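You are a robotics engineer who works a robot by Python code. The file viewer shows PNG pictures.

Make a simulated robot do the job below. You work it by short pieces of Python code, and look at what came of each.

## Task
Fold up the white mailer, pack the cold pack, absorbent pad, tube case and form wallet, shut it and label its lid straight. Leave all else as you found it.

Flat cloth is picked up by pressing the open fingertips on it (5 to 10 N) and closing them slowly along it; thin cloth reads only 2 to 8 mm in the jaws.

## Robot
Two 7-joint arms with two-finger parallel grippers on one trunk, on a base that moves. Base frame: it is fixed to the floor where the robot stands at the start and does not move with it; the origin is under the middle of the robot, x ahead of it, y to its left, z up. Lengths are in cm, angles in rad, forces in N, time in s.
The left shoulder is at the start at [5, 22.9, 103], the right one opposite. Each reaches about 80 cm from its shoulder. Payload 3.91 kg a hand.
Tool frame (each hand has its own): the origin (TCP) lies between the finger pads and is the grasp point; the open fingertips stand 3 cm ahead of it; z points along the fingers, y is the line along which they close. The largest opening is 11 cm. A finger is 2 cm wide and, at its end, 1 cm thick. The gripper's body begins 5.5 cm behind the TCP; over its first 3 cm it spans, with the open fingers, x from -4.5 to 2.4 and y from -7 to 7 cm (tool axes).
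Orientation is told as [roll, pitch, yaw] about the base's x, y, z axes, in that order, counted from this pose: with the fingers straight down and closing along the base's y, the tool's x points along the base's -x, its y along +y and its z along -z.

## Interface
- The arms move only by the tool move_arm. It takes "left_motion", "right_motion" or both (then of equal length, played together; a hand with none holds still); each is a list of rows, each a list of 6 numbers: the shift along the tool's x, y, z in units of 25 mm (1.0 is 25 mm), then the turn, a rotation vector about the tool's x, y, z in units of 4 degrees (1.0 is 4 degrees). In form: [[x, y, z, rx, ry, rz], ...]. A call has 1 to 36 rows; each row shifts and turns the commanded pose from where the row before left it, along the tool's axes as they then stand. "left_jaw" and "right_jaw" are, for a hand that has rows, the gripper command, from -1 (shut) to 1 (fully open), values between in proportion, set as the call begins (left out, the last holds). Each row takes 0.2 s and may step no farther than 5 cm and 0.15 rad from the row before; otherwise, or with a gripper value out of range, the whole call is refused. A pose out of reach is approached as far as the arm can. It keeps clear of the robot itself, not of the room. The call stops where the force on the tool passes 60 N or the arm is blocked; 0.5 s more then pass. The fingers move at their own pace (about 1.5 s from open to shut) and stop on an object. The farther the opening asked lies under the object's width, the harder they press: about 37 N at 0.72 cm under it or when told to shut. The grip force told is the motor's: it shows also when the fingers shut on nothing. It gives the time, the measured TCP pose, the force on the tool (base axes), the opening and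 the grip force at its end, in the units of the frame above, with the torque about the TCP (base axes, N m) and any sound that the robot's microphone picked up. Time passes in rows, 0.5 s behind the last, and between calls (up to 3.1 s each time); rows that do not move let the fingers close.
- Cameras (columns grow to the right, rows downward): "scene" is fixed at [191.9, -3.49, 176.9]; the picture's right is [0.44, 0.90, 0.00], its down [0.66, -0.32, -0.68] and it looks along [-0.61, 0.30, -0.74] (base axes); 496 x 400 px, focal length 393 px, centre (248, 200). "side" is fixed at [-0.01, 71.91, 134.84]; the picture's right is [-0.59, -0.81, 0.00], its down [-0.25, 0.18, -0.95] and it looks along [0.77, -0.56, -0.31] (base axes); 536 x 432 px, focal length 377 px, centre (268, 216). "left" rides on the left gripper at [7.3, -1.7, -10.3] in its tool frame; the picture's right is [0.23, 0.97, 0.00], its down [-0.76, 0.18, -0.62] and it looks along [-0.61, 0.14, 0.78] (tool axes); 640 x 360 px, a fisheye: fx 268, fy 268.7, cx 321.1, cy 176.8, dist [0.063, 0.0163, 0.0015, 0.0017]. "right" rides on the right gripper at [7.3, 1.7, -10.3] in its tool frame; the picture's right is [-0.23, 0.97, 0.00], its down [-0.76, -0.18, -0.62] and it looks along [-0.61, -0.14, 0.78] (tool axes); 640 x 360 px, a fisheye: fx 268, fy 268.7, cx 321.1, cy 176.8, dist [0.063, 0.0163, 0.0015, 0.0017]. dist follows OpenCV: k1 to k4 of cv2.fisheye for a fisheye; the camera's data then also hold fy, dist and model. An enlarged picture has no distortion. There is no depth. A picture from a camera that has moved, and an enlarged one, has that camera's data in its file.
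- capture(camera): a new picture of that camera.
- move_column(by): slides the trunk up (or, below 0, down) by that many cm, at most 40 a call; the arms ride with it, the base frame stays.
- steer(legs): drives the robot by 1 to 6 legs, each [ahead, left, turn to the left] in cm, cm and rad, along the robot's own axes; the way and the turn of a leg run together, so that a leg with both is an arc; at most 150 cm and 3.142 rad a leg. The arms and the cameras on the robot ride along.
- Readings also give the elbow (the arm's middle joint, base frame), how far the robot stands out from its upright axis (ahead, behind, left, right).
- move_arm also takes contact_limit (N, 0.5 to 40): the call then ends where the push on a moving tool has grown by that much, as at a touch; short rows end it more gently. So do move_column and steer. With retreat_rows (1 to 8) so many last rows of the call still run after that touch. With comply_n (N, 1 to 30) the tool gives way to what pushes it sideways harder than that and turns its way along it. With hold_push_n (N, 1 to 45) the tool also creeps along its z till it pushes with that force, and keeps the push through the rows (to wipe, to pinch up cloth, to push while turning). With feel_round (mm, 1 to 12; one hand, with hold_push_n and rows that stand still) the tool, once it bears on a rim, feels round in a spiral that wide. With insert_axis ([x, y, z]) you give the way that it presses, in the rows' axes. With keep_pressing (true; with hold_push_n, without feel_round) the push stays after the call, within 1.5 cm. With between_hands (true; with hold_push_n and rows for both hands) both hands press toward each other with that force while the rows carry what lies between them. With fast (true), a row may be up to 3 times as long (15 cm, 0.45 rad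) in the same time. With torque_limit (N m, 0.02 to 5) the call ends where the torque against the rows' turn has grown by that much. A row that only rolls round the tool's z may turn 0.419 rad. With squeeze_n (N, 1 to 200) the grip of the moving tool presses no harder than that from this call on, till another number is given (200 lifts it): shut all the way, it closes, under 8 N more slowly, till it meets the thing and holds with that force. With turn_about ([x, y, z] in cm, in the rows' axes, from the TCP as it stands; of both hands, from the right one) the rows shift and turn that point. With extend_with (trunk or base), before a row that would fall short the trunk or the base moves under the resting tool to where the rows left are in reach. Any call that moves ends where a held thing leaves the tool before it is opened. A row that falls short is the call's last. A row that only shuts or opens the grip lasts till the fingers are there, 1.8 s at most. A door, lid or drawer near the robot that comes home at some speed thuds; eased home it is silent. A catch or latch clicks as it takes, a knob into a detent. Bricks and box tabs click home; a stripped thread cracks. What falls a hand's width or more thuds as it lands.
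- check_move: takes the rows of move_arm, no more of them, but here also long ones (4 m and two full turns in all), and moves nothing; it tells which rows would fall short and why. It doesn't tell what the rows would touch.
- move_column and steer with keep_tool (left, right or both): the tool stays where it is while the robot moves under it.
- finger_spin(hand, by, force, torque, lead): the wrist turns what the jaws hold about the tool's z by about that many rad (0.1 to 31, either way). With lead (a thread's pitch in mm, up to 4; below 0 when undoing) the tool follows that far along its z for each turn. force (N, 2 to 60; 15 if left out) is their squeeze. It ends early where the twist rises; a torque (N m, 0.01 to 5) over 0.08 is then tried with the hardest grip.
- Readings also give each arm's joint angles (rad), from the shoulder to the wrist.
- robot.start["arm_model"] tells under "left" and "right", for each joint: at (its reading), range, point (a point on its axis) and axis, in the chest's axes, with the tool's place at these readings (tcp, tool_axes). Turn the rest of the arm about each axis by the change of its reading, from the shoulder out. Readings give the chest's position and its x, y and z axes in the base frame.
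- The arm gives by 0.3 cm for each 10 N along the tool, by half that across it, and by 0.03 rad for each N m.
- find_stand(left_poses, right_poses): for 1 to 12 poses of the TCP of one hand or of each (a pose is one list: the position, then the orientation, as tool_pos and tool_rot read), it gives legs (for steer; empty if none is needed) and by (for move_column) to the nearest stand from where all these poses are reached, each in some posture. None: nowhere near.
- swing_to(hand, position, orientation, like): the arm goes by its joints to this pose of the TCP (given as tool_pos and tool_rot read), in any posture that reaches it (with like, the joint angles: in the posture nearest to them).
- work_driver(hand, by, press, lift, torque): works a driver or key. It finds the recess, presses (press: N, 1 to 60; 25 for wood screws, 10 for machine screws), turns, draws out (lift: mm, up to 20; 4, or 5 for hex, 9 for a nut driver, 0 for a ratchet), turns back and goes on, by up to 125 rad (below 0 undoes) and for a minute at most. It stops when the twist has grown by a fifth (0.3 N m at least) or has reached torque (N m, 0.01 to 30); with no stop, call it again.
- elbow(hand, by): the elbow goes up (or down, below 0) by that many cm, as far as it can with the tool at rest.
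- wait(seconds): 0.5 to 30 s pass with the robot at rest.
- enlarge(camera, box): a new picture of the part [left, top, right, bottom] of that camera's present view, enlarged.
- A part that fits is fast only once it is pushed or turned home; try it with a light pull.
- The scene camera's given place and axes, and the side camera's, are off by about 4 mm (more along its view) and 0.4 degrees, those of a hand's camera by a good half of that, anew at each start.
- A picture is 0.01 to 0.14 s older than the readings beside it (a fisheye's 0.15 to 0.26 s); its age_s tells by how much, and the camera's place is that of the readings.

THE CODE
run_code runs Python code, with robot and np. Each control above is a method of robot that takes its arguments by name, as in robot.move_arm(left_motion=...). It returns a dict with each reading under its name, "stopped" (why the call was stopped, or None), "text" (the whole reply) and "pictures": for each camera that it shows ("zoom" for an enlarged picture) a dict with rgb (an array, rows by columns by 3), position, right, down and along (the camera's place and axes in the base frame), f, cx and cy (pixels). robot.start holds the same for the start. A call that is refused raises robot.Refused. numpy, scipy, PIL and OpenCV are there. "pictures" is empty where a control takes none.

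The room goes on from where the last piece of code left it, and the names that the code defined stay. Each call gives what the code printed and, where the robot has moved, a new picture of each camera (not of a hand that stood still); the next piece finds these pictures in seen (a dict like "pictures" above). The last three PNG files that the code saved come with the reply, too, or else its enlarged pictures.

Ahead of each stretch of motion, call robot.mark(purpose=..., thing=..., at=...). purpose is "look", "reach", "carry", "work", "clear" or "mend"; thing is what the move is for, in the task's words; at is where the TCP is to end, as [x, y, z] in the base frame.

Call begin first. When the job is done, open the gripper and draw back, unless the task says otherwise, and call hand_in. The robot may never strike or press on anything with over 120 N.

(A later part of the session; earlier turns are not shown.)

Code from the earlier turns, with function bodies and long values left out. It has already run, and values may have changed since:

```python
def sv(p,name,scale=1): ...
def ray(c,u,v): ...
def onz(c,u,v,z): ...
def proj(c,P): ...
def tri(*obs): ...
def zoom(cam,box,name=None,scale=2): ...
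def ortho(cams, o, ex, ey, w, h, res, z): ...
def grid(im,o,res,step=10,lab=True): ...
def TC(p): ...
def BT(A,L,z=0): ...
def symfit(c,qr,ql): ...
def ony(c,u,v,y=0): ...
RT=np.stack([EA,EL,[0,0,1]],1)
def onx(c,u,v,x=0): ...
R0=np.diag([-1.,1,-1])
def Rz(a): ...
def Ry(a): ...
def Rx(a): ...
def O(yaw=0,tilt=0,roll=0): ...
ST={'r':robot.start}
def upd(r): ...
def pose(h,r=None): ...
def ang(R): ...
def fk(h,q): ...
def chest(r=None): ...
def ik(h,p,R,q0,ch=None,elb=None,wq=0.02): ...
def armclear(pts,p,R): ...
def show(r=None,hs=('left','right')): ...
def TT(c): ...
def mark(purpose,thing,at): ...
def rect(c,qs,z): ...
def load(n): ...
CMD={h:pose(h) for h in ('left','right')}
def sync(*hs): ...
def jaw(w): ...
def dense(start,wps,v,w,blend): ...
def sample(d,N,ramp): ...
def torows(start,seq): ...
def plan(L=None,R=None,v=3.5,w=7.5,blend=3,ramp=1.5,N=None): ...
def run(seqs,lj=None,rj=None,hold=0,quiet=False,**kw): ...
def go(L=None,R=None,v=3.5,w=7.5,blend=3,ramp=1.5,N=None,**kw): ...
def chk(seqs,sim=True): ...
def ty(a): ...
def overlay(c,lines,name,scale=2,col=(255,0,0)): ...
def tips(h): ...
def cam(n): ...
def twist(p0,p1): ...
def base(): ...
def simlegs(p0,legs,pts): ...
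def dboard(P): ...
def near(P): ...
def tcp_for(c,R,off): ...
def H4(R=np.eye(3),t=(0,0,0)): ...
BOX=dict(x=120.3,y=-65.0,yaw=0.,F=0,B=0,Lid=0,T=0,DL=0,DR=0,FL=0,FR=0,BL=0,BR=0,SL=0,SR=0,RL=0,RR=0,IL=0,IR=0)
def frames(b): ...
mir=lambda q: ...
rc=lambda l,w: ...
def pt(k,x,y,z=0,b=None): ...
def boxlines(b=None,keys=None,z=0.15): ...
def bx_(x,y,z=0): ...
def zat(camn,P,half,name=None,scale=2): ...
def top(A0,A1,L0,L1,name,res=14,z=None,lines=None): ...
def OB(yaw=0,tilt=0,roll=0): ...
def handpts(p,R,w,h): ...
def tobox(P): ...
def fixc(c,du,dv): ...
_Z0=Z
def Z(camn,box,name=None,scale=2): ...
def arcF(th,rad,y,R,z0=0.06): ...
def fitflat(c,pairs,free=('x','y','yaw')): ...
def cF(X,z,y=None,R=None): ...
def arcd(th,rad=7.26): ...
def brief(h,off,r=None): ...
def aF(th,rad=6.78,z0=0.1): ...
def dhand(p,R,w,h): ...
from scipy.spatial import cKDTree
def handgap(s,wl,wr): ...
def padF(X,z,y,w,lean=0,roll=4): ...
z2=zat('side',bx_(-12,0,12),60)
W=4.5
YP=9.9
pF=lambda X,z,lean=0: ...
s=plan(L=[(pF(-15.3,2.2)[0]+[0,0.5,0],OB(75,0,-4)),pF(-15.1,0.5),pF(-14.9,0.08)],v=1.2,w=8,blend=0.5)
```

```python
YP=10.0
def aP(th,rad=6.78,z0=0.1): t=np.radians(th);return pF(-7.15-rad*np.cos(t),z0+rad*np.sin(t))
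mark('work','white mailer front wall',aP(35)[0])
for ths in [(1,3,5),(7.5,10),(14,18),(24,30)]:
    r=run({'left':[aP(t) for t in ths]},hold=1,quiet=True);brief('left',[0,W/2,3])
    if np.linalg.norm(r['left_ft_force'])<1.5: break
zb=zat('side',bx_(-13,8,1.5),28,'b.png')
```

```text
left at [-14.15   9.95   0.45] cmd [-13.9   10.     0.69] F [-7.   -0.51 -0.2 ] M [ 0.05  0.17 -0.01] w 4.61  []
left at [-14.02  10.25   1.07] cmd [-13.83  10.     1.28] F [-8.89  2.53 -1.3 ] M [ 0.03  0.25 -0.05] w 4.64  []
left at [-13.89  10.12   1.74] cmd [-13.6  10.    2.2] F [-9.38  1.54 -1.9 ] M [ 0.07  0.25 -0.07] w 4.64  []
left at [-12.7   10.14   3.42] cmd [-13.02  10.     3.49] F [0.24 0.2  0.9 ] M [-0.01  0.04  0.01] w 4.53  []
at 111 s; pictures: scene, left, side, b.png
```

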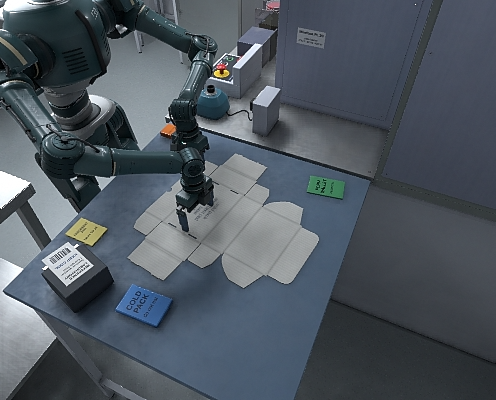

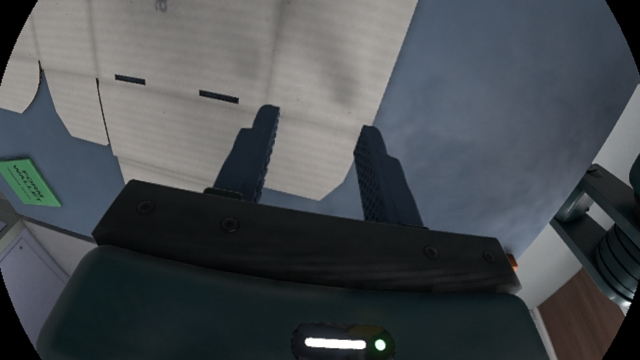

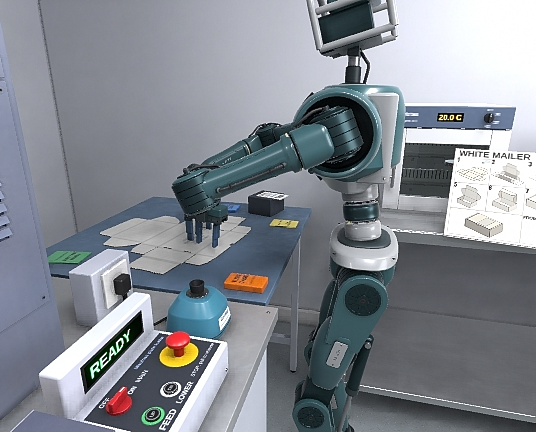

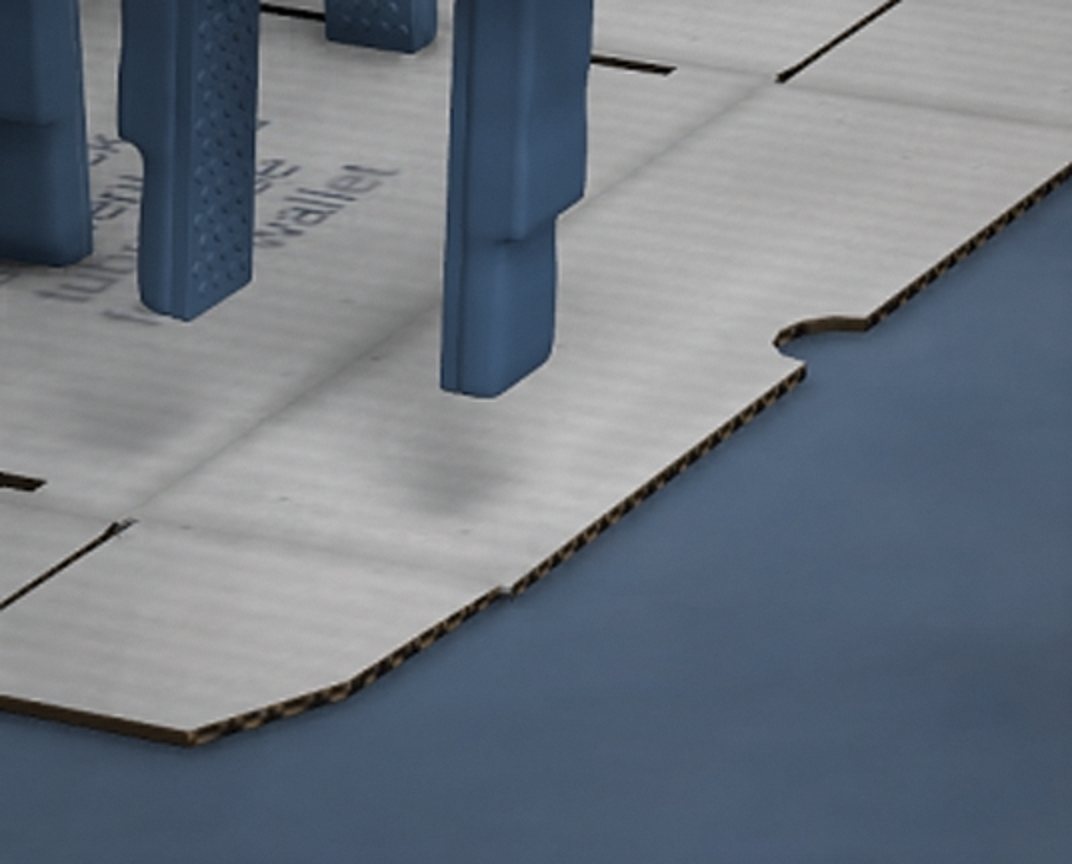

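```python
_dh=dhand
def dhand(p,R,w,h):
    P=_dh(np.zeros(3),np.eye(3),w,h);sg=1 if h=='right' else -1
    P=P[P[:,0]<4.7];M=np.array([[-0.23*sg,0.97,0],[-0.76,-0.18*sg,-0.62],[-0.61,-0.14*sg,0.78]])
    g=np.stack(np.meshgrid(np.linspace(-1.35,1.35,4),np.linspace(-1.35,1.35,4),np.linspace(-2.6,0.2,4)),-1).reshape(-1,3)@M+[7.3,1.7*sg,-10.3]
    a=np.array([3.4,.8*sg,-13.2]);b=np.array([7.5,1.75*sg,-11.8]);br=np.concatenate([a+np.linspace(0,1,6)[:,None]*(b-a)+[0,dy,dz] for dy in(-.7,.7) for dz in (-.5,.5)])
    return np.concatenate([P,g,br])@R.T+p
top(80,116,-28,-86,'a.png',res=19)
sync('right')
for y in (3,4,5,6):
    sq=[padF(-7.15-7.2*np.cos(np.radians(t)),0.07+7.2*np.sin(np.radians(t)),y,W,0,5) for t in (0,10,20,30,40,50,60)]
    print(y,handgap({'left':sq},W,11))
show()
```

```text
3 [0.73 0.72 0.75 0.85 0.75 0.79 0.82]
4 [1.09 0.93 1.27 1.48 1.6  1.71 1.72]
5 [0.99 0.88 0.61 1.16 1.44 1.92 2.53]
6 [0.78 0.51 0.68 1.24 1.62 1.96 2.42]
t 111.1 stopped: None chest [ 47.58 -45.94 126.39] hd 1.4
  left tcp [ 91.04 -45.14  92.59] tip [ 91.3  -45.18  89.6 ] ytr [82.54  0.06 -5.04] F [0.27 0.17 0.9 ] M [-0.    0.04  0.01] w 4.53 0.1
     q [ 1.16  0.25 -1.54  1.57 -2.05  1.47 -0.38] elb [ 79.92 -16.62 114.3 ] clr [93.5 94.2 94.5 95.5]
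  right tcp [100.8  -60.37  89.29] tip [100.82 -60.38  86.29] ytr [-7.59  0.34 -0.06] F [-1.17 -1.76 37.  ] M [ 0.15  0.09 -0.36] w 10.95 0.1
     q [ 1.3   0.48 -1.74  1.26 -1.72  1.22 -2.15] elb [ 80.82 -80.53 118.7 ] clr [93.5 94.2 94.5 95.5]
at 111 s; pictures: a.png
```

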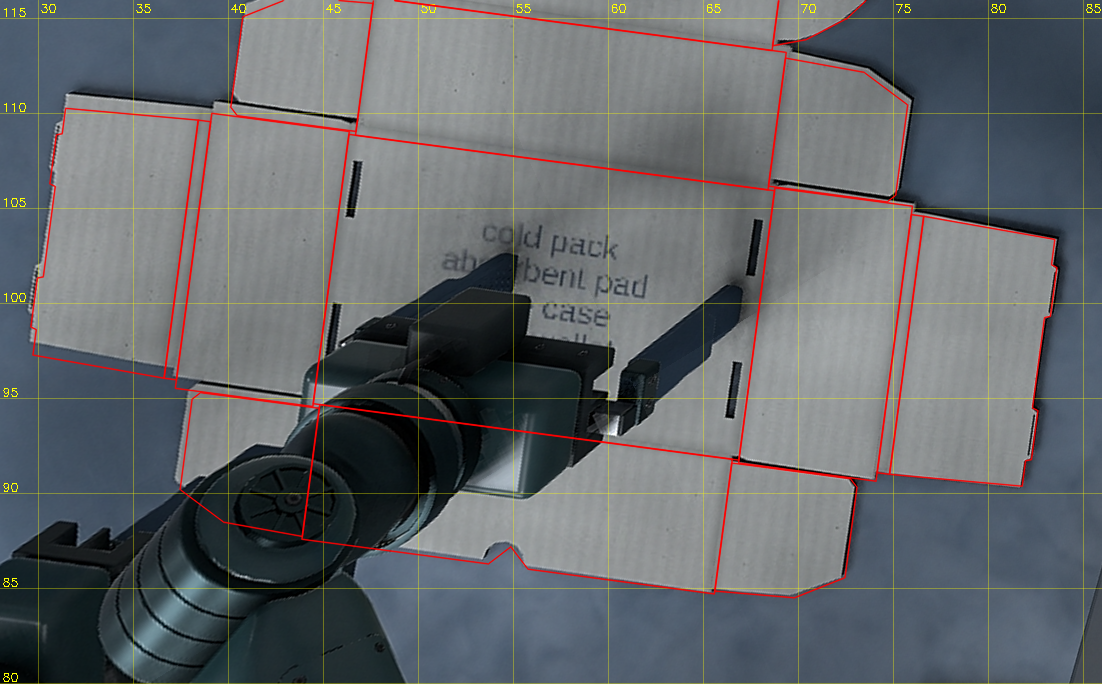

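```python
BOX.update(x=100.68,y=-56.65,yaw=-8.2)
YP=4.0;sync('left')
s=plan(L=[pF(-15.2,2.4),pF(-15.0,0.5),pF(-14.85,0.08)],v=1.2,w=8,blend=0.5);chk(s,False);print(handgap(s,W,11))
p,R=pose('right')
mark('mend','white mailer floor, held down',p)
r=go(R=[(p+[0,0,-0.15],O(-7.6,0.2,-3.4))],N=3,ramp=0,hold=3,hold_push_n=43,keep_pressing=True)
mark('mend','white mailer front wall',pF(-14.3,0)[0])
r=run(s,quiet=True);brief('left',[0,W/2,3])
r=run({'left':[pF(-14.5,0.06),pF(-14.2,0.06),pF(-13.9,0.06),pF(-13.7,0.06)]},hold=2,quiet=True);brief('left',[0,W/2,3]);brief('right',[0,0,3])
```

```text
9 rows: every row is in reach
[2.19 1.45 1.13 1.08 0.98 1.33 1.36 1.35 1.22]
t 112.6 stopped: None chest [ 47.43 -45.91 126.41] hd 1.4
  right tcp [100.82 -60.34  89.29] tip [100.83 -60.35  86.29] ytr [-7.42  0.17 -0.23] F [-4.57 -6.73 45.7 ] M [ 1.88 -0.06 -0.09] w 10.9 0.0
     q [ 1.3   0.47 -1.74  1.25 -1.72  1.23 -2.15] elb [ 80.77 -80.25 118.71] clr [93.5 94.2 94.5 95.5]
left at [-14.89   3.83   0.08] cmd [-14.85   4.     0.08] F [ 0.1  -0.99  3.2 ] M [-0.    0.15  0.04] w 4.49  []
left at [-14.24   3.95   0.1 ] cmd [-13.7    4.     0.06] F [-12.24  -0.01   5.  ] M [0.03 0.53 0.03] w 4.67  []
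right at [ 0.7  -3.63  0.31] cmd [ 0.68 -3.64  0.31] F [-1.66 -5.88 43.2 ] M [ 1.88  0.22 -0.09] w 10.9  []
at 117 s; pictures: scene, left, side
```

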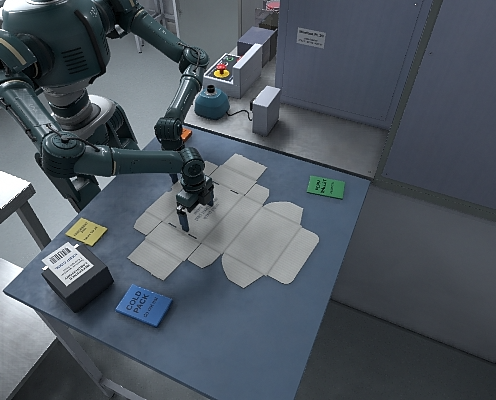

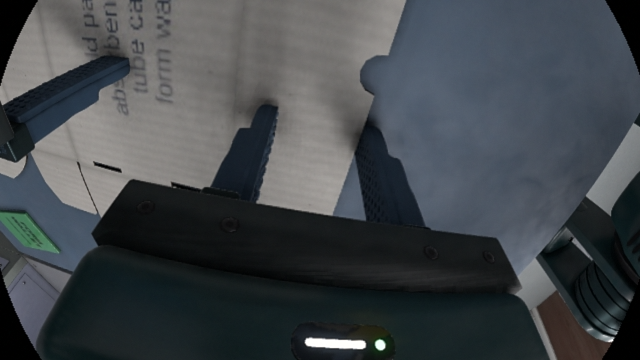

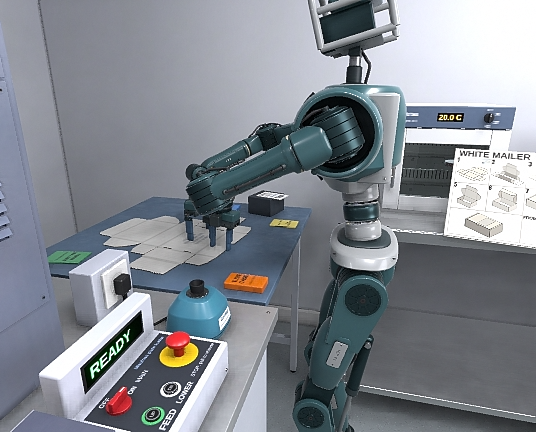

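```python
mark('work','white mailer front wall',aP(45)[0])
for ths in [((2,6.5),(5,6.45),(9,6.4),(13,6.35)),((17,6.3),(21,6.3)),((25,6.3),(29,6.3)),((34,6.3),(39,6.35)),((45,6.4),(50,6.45))]:
    r=run({'left':[aP(t,rd) for t,rd in ths]},hold=1,quiet=True);brief('left',[0,W/2,3])
    p,R=pose('left');c=tobox(p+R@[0,W/2+.05,3]);F=Rz(-BOX['yaw'])@RT.T@np.array(r['left_ft_force']);x=-7.15-c[0];z=c[2]-0.15
    print('   th %.1f rad %.2f N %.1f T %.1f M %.2f'%(np.degrees(np.arctan2(z,x)),np.hypot(x,z),(-F[0]*x+F[2]*z)/np.hypot(x,z),(-F[0]*z-F[2]*x)/np.hypot(x,z),(-F[0]*z-F[2]*x)/100))
    if np.linalg.norm(r['left_ft_force'])<2.5: break
zb=zat('side',bx_(-10,6,3),35,'b.png')
```

```text
left at [-14.08   3.96   1.39] cmd [-13.34   4.     1.53] F [-14.73   1.48  -0.9 ] M [0.02 0.44 0.04] w 4.71  []
   th 10.1 rad 7.09 N 14.3 T 3.5 M 0.25
left at [-12.95   3.97   2.38] cmd [-13.03   4.     2.36] F [-0.19  0.46 -0.3 ] M [0.01 0.   0.01] w 4.51  []
   th 20.9 rad 6.26 N 0.1 T 0.3 M 0.02
at 119 s; pictures: scene, left, side, b.png
```

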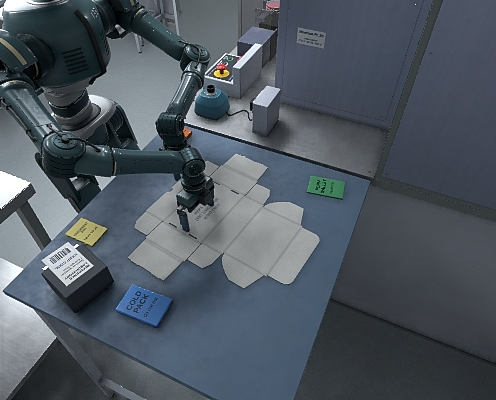

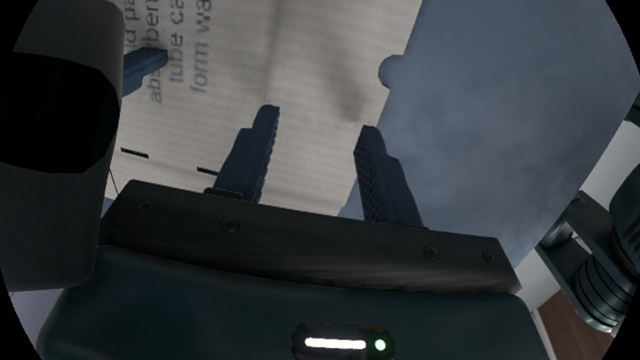

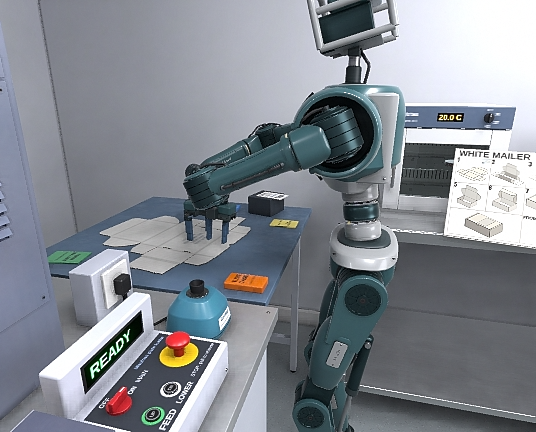

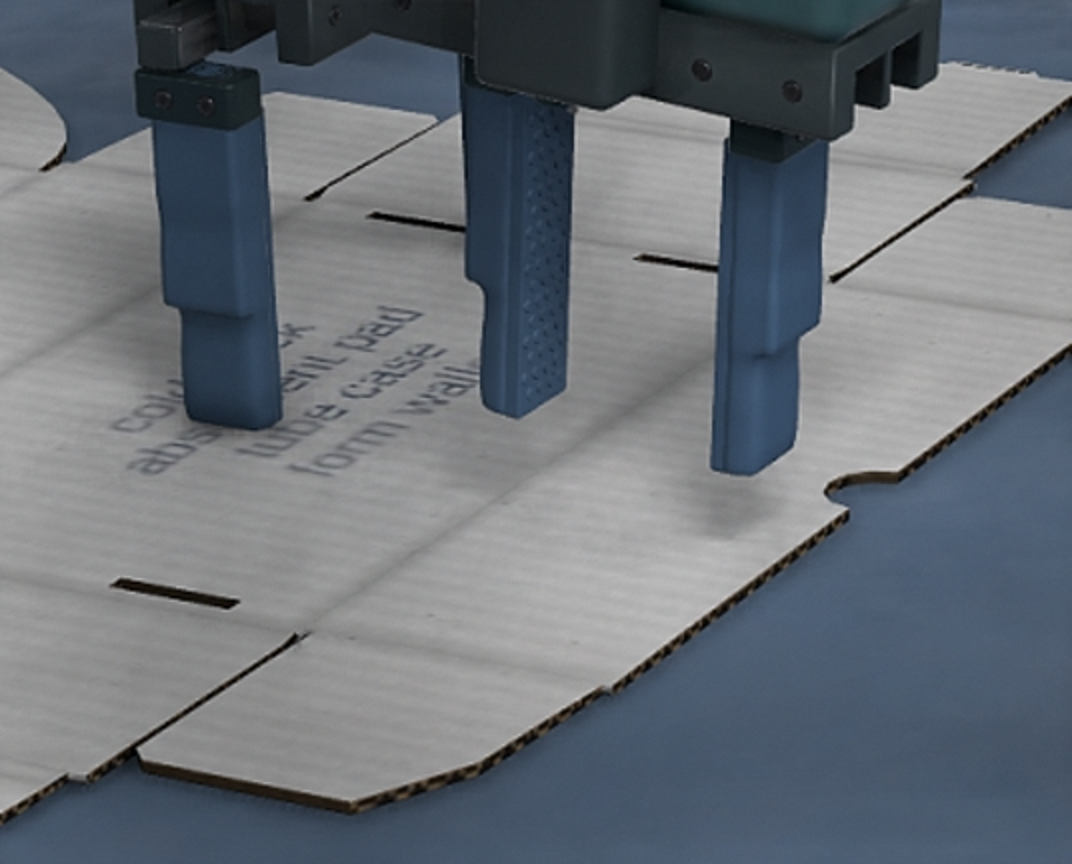

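```python
top(80,116,-28,-86,'a.png',res=19)
zb=zat('side',bx_(-12,10,1),30);overlay(zb,boxlines()+tips('left'),'b.png',1)
brief('right',[0,0,3]);print(ST['r']['text'])
```

```text
right at [ 0.79 -3.86  0.28] cmd [ 0.68 -3.64  0.31] F [-1.97 -4.65 43.6 ] M [ 1.87  0.18 -0.12] w 10.9  []
time_s: 118.5
left_tool_pos: [102.42, 17.31, 91.54]
left_tool_rot: [-0.083, -0.002, 2.11]
left_ft_force: [-0.4, 0.3, -0.3]
left_torque: [0.01, 0.01, 0.01]
left_grip_width: 4.51
left_grip_force: 0.1
left_joint angles: [1.145, 0.059, -1.566, 1.408, -2.063, 1.457, -0.365]
left_elbow: [76.57, 33.46, 113.68]
right_tool_pos: [116.5, 16.63, 89.26]
right_tool_rot: [-0.004, -0.006, 0.55]
right_ft_force: [0.7, -5.0, 43.6]
right_still pressing with: 43
right_torque: [1.51, 1.11, -0.12]
right_grip_width: 10.9
right_grip_force: 0.0
right_joint angles: [1.304, 0.468, -1.742, 1.251, -1.719, 1.225, -2.154]
right_elbow: [113.67, -11.28, 118.71]
left joints allow a turn about the tool's z of: [2.618, -0.698]
trunk travel left (down, up): [-48.4, 1.9]
robot x, y, heading: [66.15, -5.53, 0.703]
stands out: [57.4, 29.5, 29.5, 41.9]
chest position: [65.73, -5.75, 126.39]
chest axes: [[0.7602, 0.6497, 0.0042], [-0.6497, 0.7602, -0.0003], [-0.0035, -0.0025, 1.0]]
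stops so far: 2
at 119 s; pictures: a.png, b.png
```

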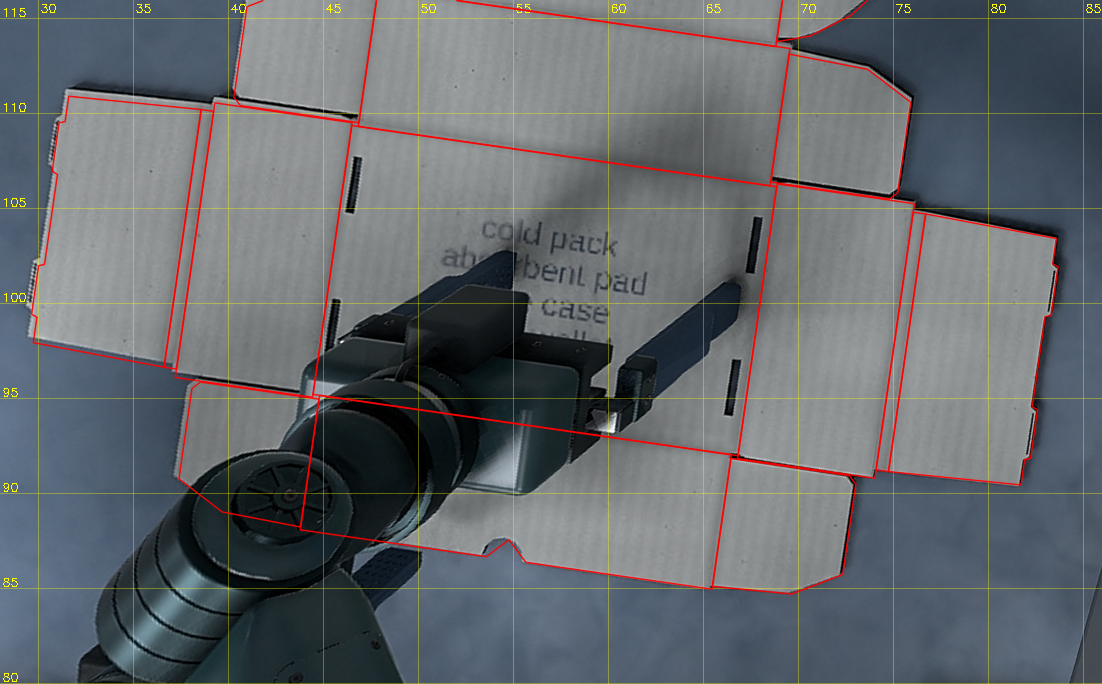

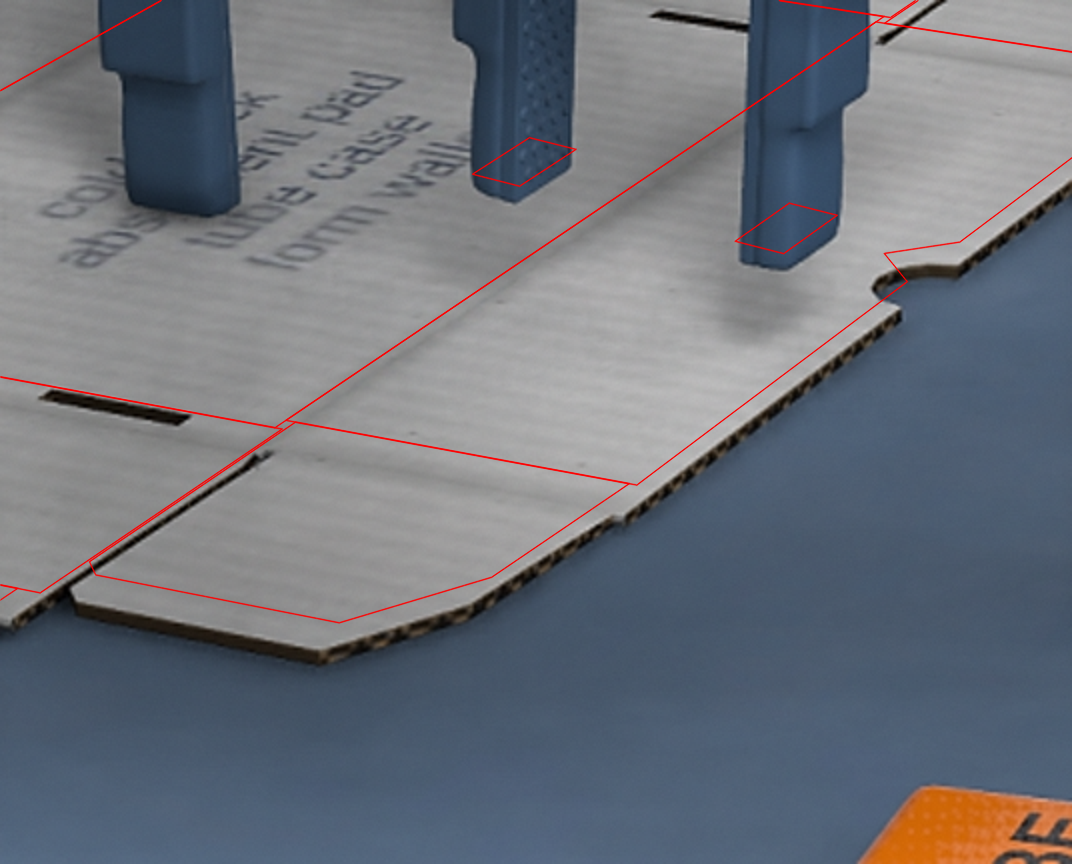

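```python
def Z(camn,box,name=None,scale=2): return _Z0(camn,box,name,scale)
BOX.update(x=100.88,y=-56.6,yaw=-8.25)
W=5.5;Y2=2.8;OFF2=[-1,-(W/2+.5),3];OFF1=[-1,(W/2+.5),3]
def tf(X,z,psi=0,rho=0,al=0,y=None):
    R=Rz(BOX['yaw']+psi)@Rx(rho)@Ry(-al)@R0;return (tcp_for(bx_(X,Y2 if y is None else y,z),R,OFF2),R)
sync('left')
s=plan(L=[(tf(-16.6,2.4)[0]+[0,1.5,0],OB(40)),tf(-15.8,1.5,-2.6),tf(-15.3,0.5,-2.6),tf(-15.1,0.03,-2.6)],v=1.2,w=8,blend=0.5);chk(s,False);print(handgap(s,W,11))
def arc2(th,rad,m,psi,rho,al,y=None):
    # wall corner at angle th; the finger's face reaches m below the corner
    t=np.radians(th);a=np.radians(al);return tf(-7.15-rad*np.cos(t)+m*np.sin(a),rad*np.sin(t)-m*np.cos(a)+0.03,psi,rho,al,y)
sq=[arc2(10,6.9,.7,3,5,6),arc2(20,6.9,.8,1,2,20),arc2(35,7,1.2,0,0,30),arc2(60,7.1,2,0,0,30),tf(-7.3,4.6,0,0,30),tf(-4.0,4.0,0,0,35)]
print(handgap({'left':sq},W,11))
```

```text
15 rows: every row is in reach
[0.59 1.69 1.41 2.05 3.35 4.52 5.5  5.3  4.85 4.6  4.63 4.92 5.29 4.79 4.71]
[4.32 6.42 6.79 4.22 2.13 0.78]
at 119 s; pictures: scene, side
```

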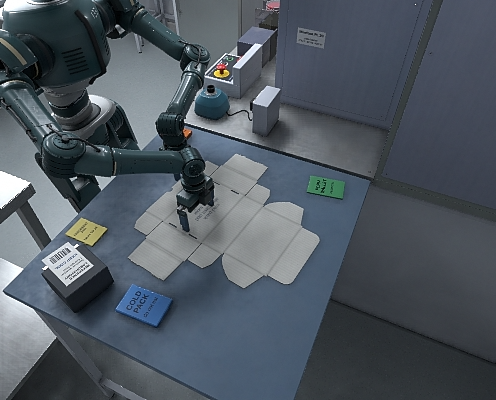

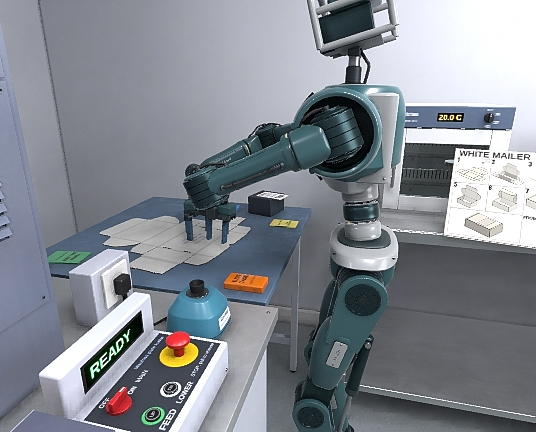

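```python
mark('mend','white mailer front wall',tf(-14.3,0)[0])
r=run(s,lj=W,quiet=True);brief('left',OFF2)
r=run({'left':[tf(-14.8,0.02,-3.2),tf(-14.55,0.02,-3.2,y=Y2+.04),tf(-14.38,0.02,-3.2,y=Y2+.08)]},hold=1,quiet=True);brief('left',OFF2);brief('left',OFF1)
mark('work','white mailer front wall',tf(-14.3,0,-3,6)[0])
r=run({'left':[tf(-14.36,0.05,-3.2,a,y=Y2+.08) for a in (2,4.5,6.5)]},hold=1,quiet=True);brief('left',OFF2);brief('left',OFF1)
zb=zat('side',bx_(-12,6,1),45,'b.png')
```

```text
left at [-15.18   2.76   0.08] cmd [-15.1    2.8    0.03] F [-1.51  0.2   4.3 ] M [0.13 0.1  0.04] w 5.51  []
left at [-14.8    2.73   0.05] cmd [-14.38   2.88   0.02] F [-8.88 -0.05  4.1 ] M [0.16 0.19 0.3 ] w 5.51  []
left at [-14.45   9.22   0.04] cmd [-14.02   9.37   0.02] F [-8.88 -0.05  4.1 ] M [0.16 0.19 0.3 ] w 5.51  []
left at [-14.45   2.8    0.05] cmd [-14.36   2.88   0.05] F [-5.25  1.16  4.  ] M [-0.12  0.13 -0.11] w 5.48  []
left at [-14.11   9.25   0.76] cmd [-14.     9.33   0.79] F [-5.25  1.16  4.  ] M [-0.12  0.13 -0.11] w 5.48  []
at 124 s; pictures: scene, left, side, b.png
```

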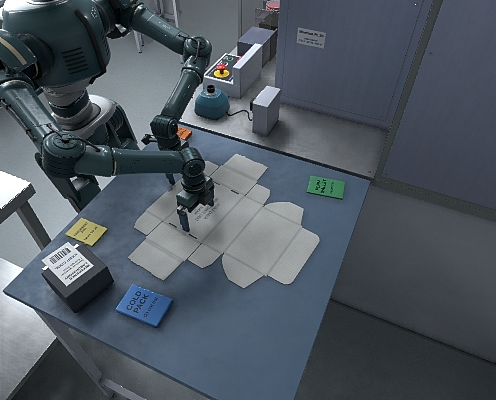

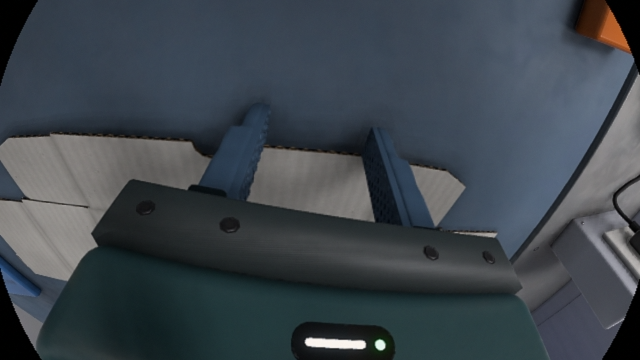

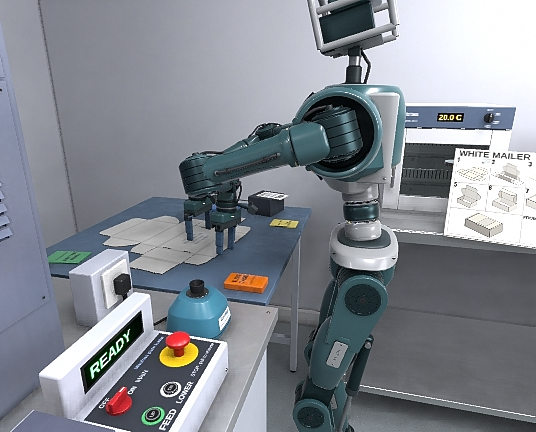

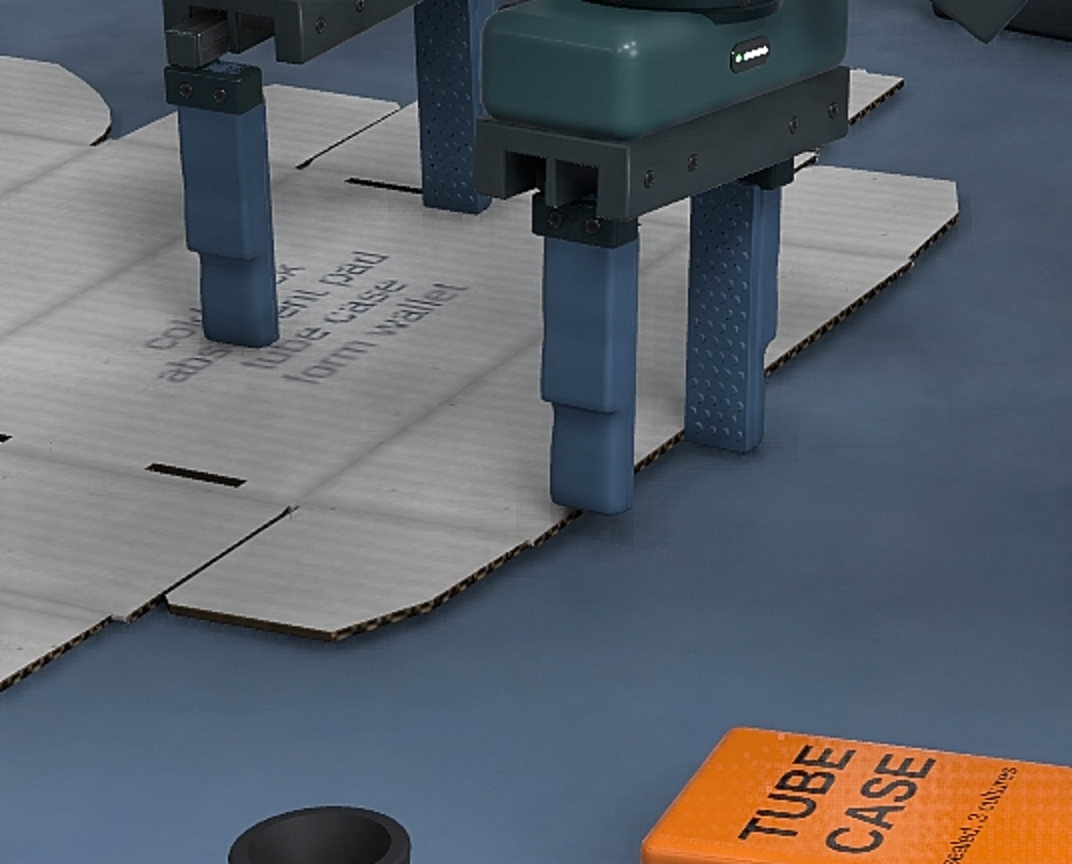

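```python
W=4.5;YP=4.2;sync('left');ex=Rz(BOX['yaw'])[:,0]
p,R=CMD['left']
s=plan(L=[(p-ex*1.0+[0,0,1.2],OB(20,0,2)),(pF(-15.6,1.3)[0],OB(80,0,-4)),pF(-15.2,0.4),pF(-14.9,0.06)],v=1.2,w=8,blend=0.5);chk(s,False);print(handgap(s,W,11))
mark('mend','white mailer front wall',pF(-14.3,0)[0])
r=run(s,lj=W,quiet=True)
r=run({'left':[pF(-14.5,0.06),pF(-14.2,0.06),pF(-13.9,0.06)]},quiet=True);brief('left',[0,W/2,3])
sync('right');p,R=CMD['right']
mark('work','white mailer floor, held down',p)
r=go(R=[(p-ex*0.55+[0,0,-0.1],O(-7.6,0.2,-3.2))],N=3,ramp=0,hold=2,hold_push_n=43,keep_pressing=True,quiet=True);brief('right',[0,0,3]);brief('left',[0,W/2,3])
```

```text
14 rows: every row is in reach
[3.76 3.3  3.01 2.69 2.46 2.49 2.37 2.1  1.69 1.15 0.96 1.49 1.34 1.1 ]
left at [-14.37   4.12   0.12] cmd [-13.9    4.2    0.06] F [-10.34   0.82   5.2 ] M [ 0.03  0.54 -0.02] w 4.65  []
right at [ 0.63 -3.78  0.53] cmd [ 0.63 -3.78  0.53] F [ 8.62 -2.93 45.7 ] M [ 2.43 -0.02 -0.28] w 10.9  []
left at [-14.36   4.12   0.12] cmd [-13.9    4.2    0.06] F [-10.93   1.98   6.4 ] M [ 0.05  0.55 -0.03] w 4.67  []
at 129 s; pictures: scene, left, side
```

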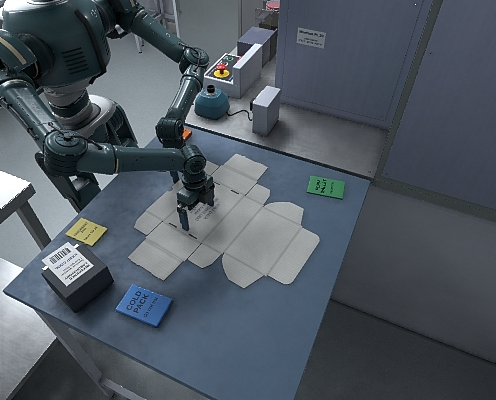

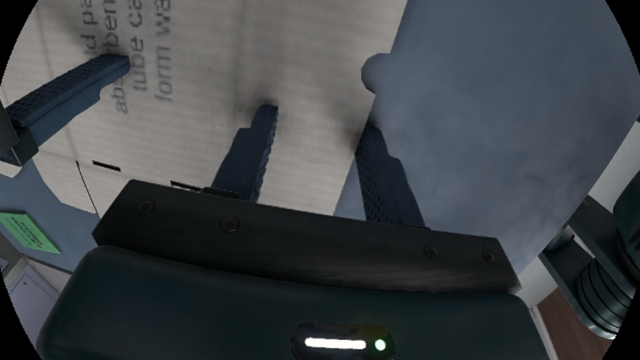

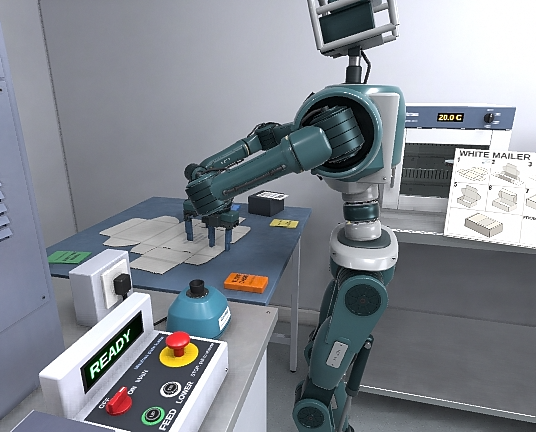

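```python
sync('right');p,R=CMD['right'];print(ang(R))
r=go(R=[(p+[0,0,-0.05],Rz(BOX['yaw'])@Rx(3.2)@Rz(-BOX['yaw'])@R)],N=2,ramp=0,hold=2,hold_push_n=44,keep_pressing=True,quiet=True);brief('right',[0,0,3])
def aN(th,N,L=7.22):
    t=np.radians(th);T=min(0.025*th,0.7)/0.072
    Fx=-N*np.cos(t)-T*np.sin(t);Fz=N*np.sin(t)-T*np.cos(t)
    return pF(-7.15-L*np.cos(t)-0.05*Fx,0.1+L*np.sin(t)-0.035*Fz-0.008*Fx*0.5)
def rep():
    r=ST['r'];p,R=pose('left');c=tobox(p+R@[0,W/2+.1,3]);F=Rz(-BOX['yaw'])@RT.T@np.array(r['left_ft_force']);x=-7.15-c[0];z=c[2]-0.15
    print('   th %.1f rad %.2f N %.1f T %.1f M %.2f Fy %.1f'%(np.degrees(np.arctan2(z,x)),np.hypot(x,z),(-F[0]*x+F[2]*z)/np.hypot(x,z),(-F[0]*z-F[2]*x)/np.hypot(x,z),(-F[0]*z-F[2]*x)/100,F[1]))
mark('work','white mailer front wall',aN(50,20)[0])
for ths in [((0,14),(2,16),(6,19),(10,22),(14,24)),((18,25),(22,26)),((27,26),(33,26)),((40,26),(48,26),(55,25))]:
    r=run({'left':[aN(*a) for a in ths]},quiet=True);rep()
    if np.linalg.norm(r['left_ft_force'])<2.5: break
brief('right',[0,0,3])
zb=zat('side',bx_(-10,6,3),45,'b.png')
```

```text
[-7.93  1.26 -2.35]
right at [ 0.55 -3.87  0.31] cmd [ 0.55 -3.87  0.31] F [ 9.18 -3.74 43.1 ] M [ 1.8  -0.03 -0.37] w 10.97  []
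   th 12.5 rad 7.18 N 25.7 T 4.5 M 0.32 Fy 2.3
   th 22.2 rad 7.14 N 26.5 T 5.2 M 0.37 Fy 2.1
   th 35.9 rad 6.58 N 13.3 T 1.1 M 0.07 Fy 0.2
   th 54.2 rad 6.00 N 1.8 T 3.5 M 0.21 Fy 0.1
right at [ 0.57 -3.87  0.31] cmd [ 0.55 -3.87  0.31] F [ 8.16 -4.87 46.  ] M [ 1.78 -0.01 -0.4 ] w 10.98  []
at 134 s; pictures: scene, left, side, b.png
```

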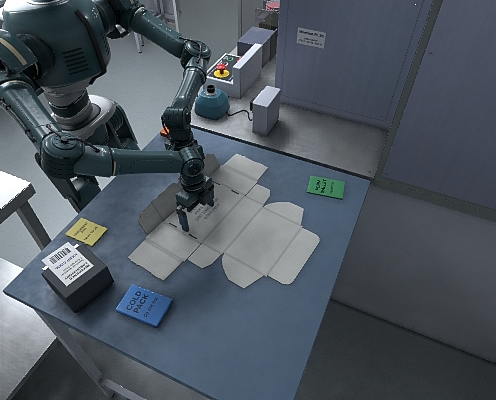

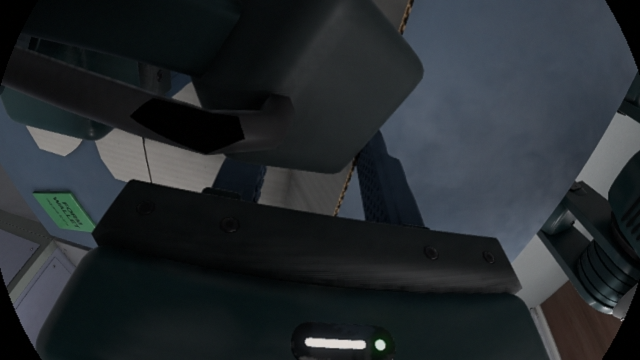

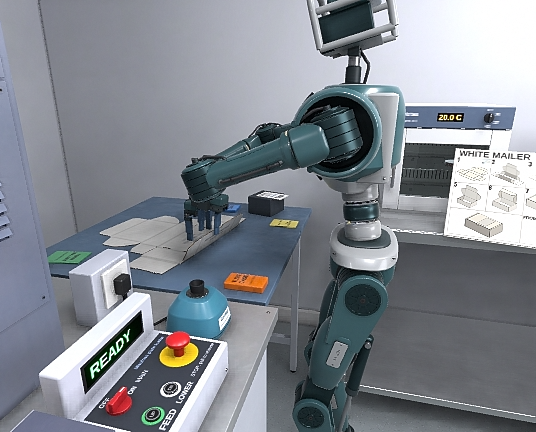

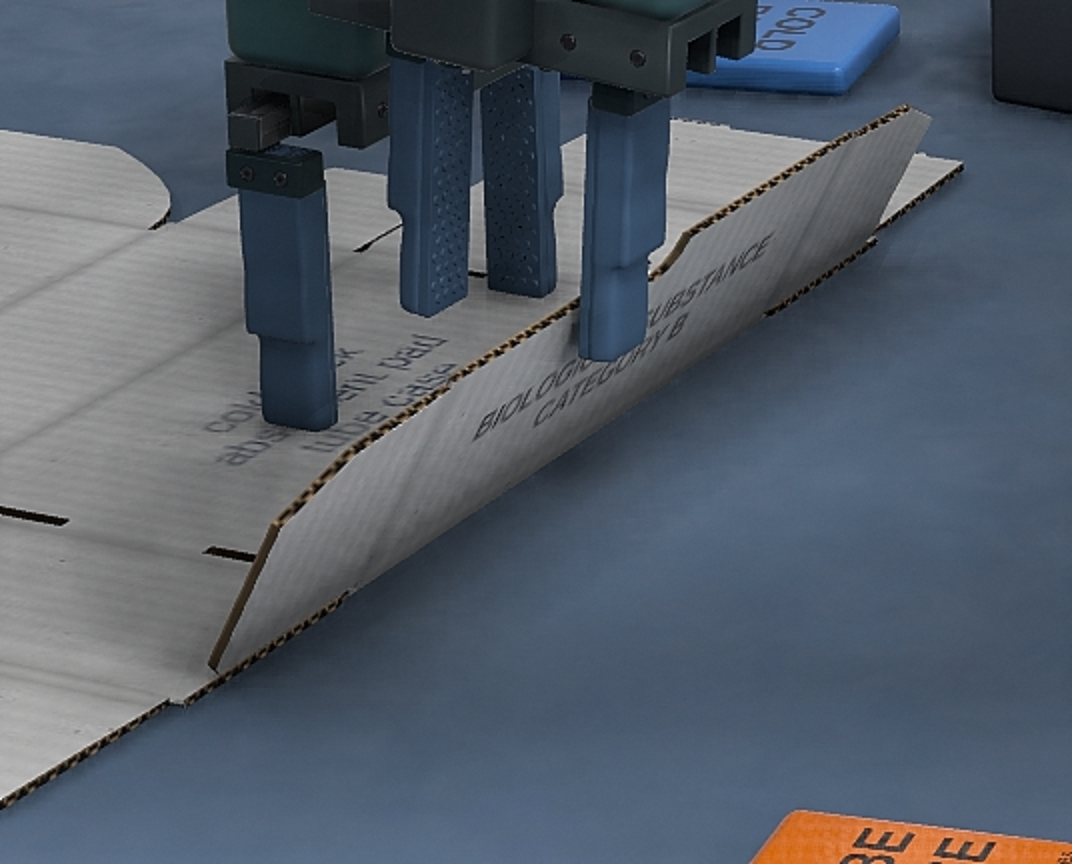

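```python
pF2=lambda X,z,y,lean: padF(X,z,y,W,lean,5)
s=plan(L=[pF2(-9.8,5.1,6.6,9),pF2(-7.6,5.1,8.2,17),pF2(-5.2,5.0,8.5,21)],v=0.8,w=4,blend=0.8);g=handgap(s,W,11);print(g)
if g.min()>0.7:
    mark('work','white mailer front wall',s['left'][-1][0])
    r=run(s,hold=2,quiet=True);brief('left',[0,W/2,3])
    za=zat('side',bx_(-7,6,3),45,'a.png')
    r=go(L=[pF2(-9.0,5.0,8.5,21)],v=0.9,hold=1,quiet=True);brief('left',[0,W/2,3])
    zb=zat('side',bx_(-7,6,3),45,'b.png')
```

```text
[1.11 1.04 1.05 1.4  1.84 2.03 2.45 3.04 3.37 3.63 3.9  3.99]
left at [-5.47  8.44  4.71] cmd [-5.2  8.5  5. ] F [-4.76 -1.35 -0.1 ] M [-0.07  0.14  0.06] w 4.59  []
left at [-9.3   8.66  4.77] cmd [-9.   8.5  5. ] F [-1.56  1.28 -0.7 ] M [ 0.    0.   -0.03] w 4.51  []
at 139 s; pictures: scene, left, side, a.png, b.png
```

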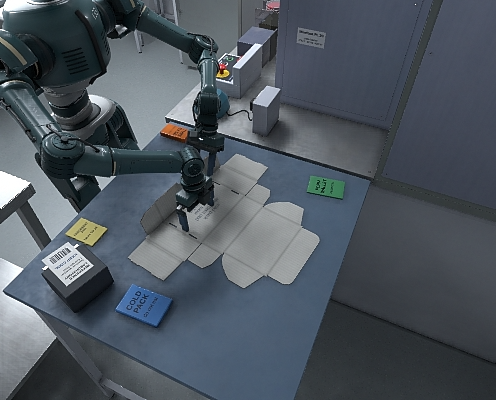

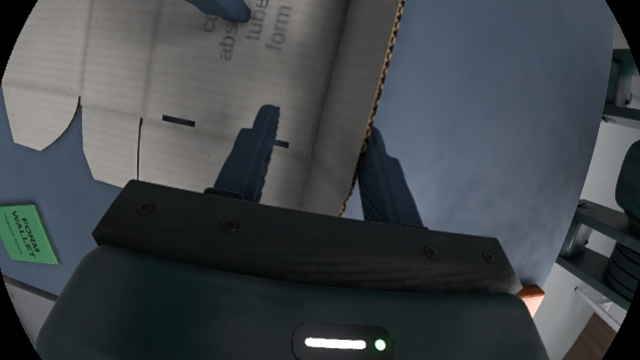

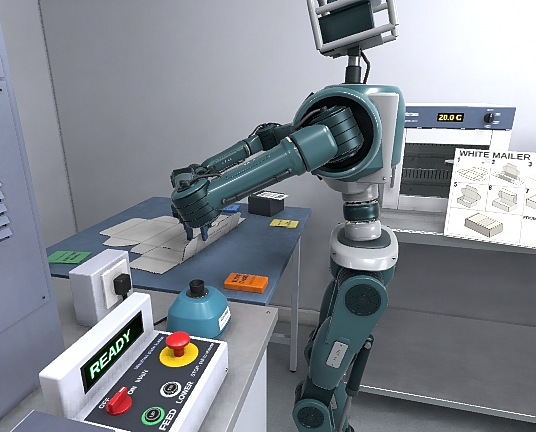

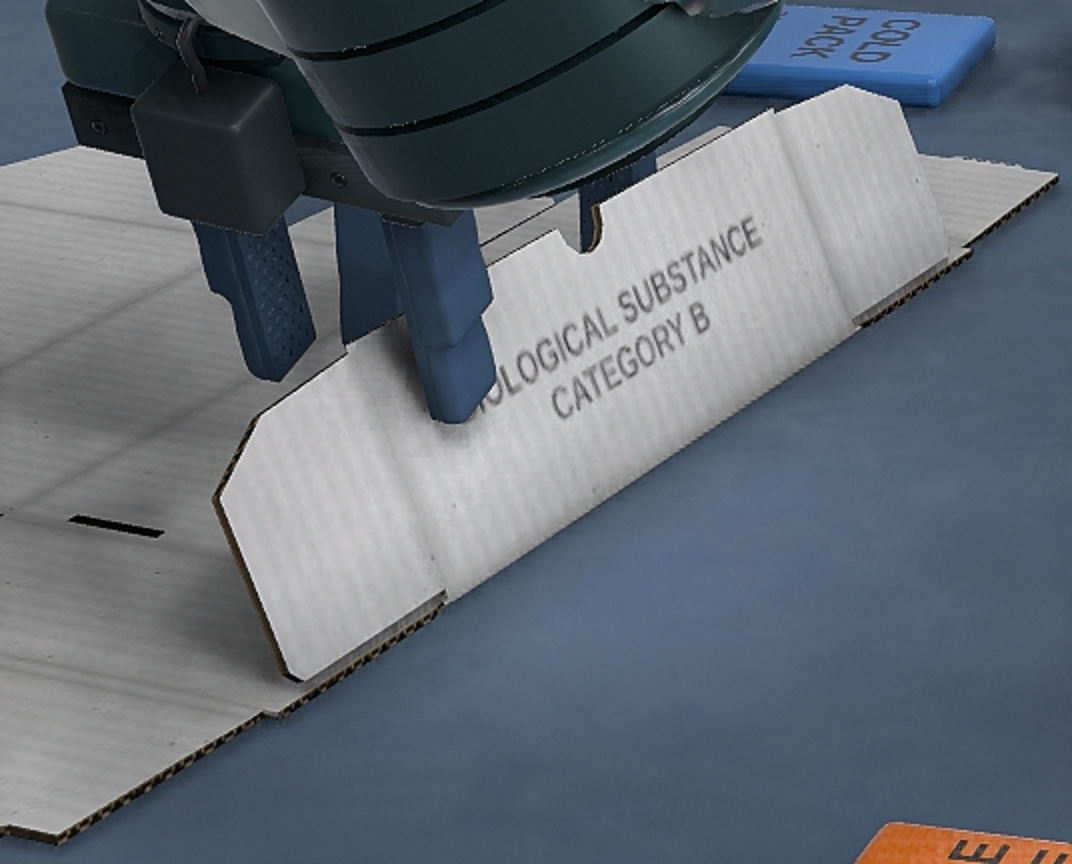

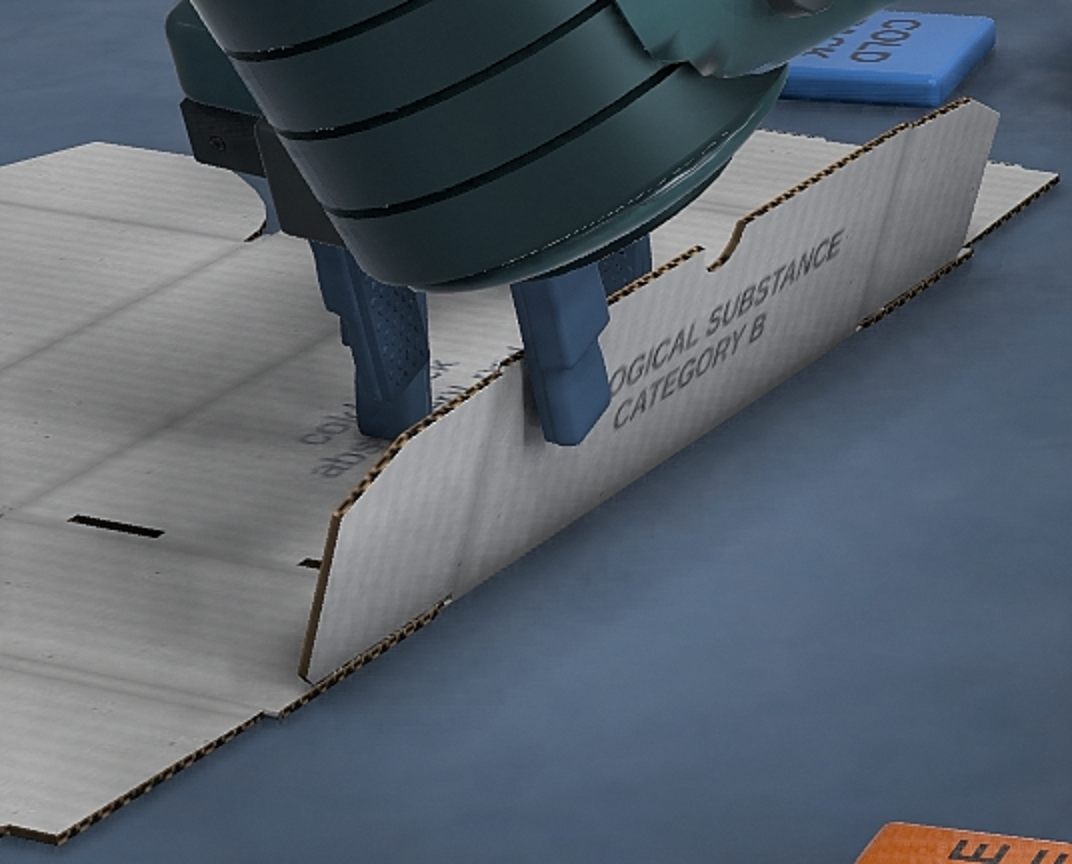

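```python
r=go(L=[pF2(-11.3,4.0,8.5,21),pF2(-12.9,3.0,8.5,21)],v=0.9,hold=1,quiet=True);brief('left',[0,W/2,3])
zb=zat('side',bx_(-7,6,3),45);overlay(zb,[l for a in (40,50,60,70) for l in boxlines(dict(BOX,F=a),['FL','FR'])],'b.png',1)
```

```text
left at [-13.13   8.56   2.66] cmd [-12.9   8.5   3. ] F [-0.91  0.43 -0.6 ] M [0.02 0.05 0.02] w 4.47  []
at 140 s; pictures: scene, left, side, b.png
```

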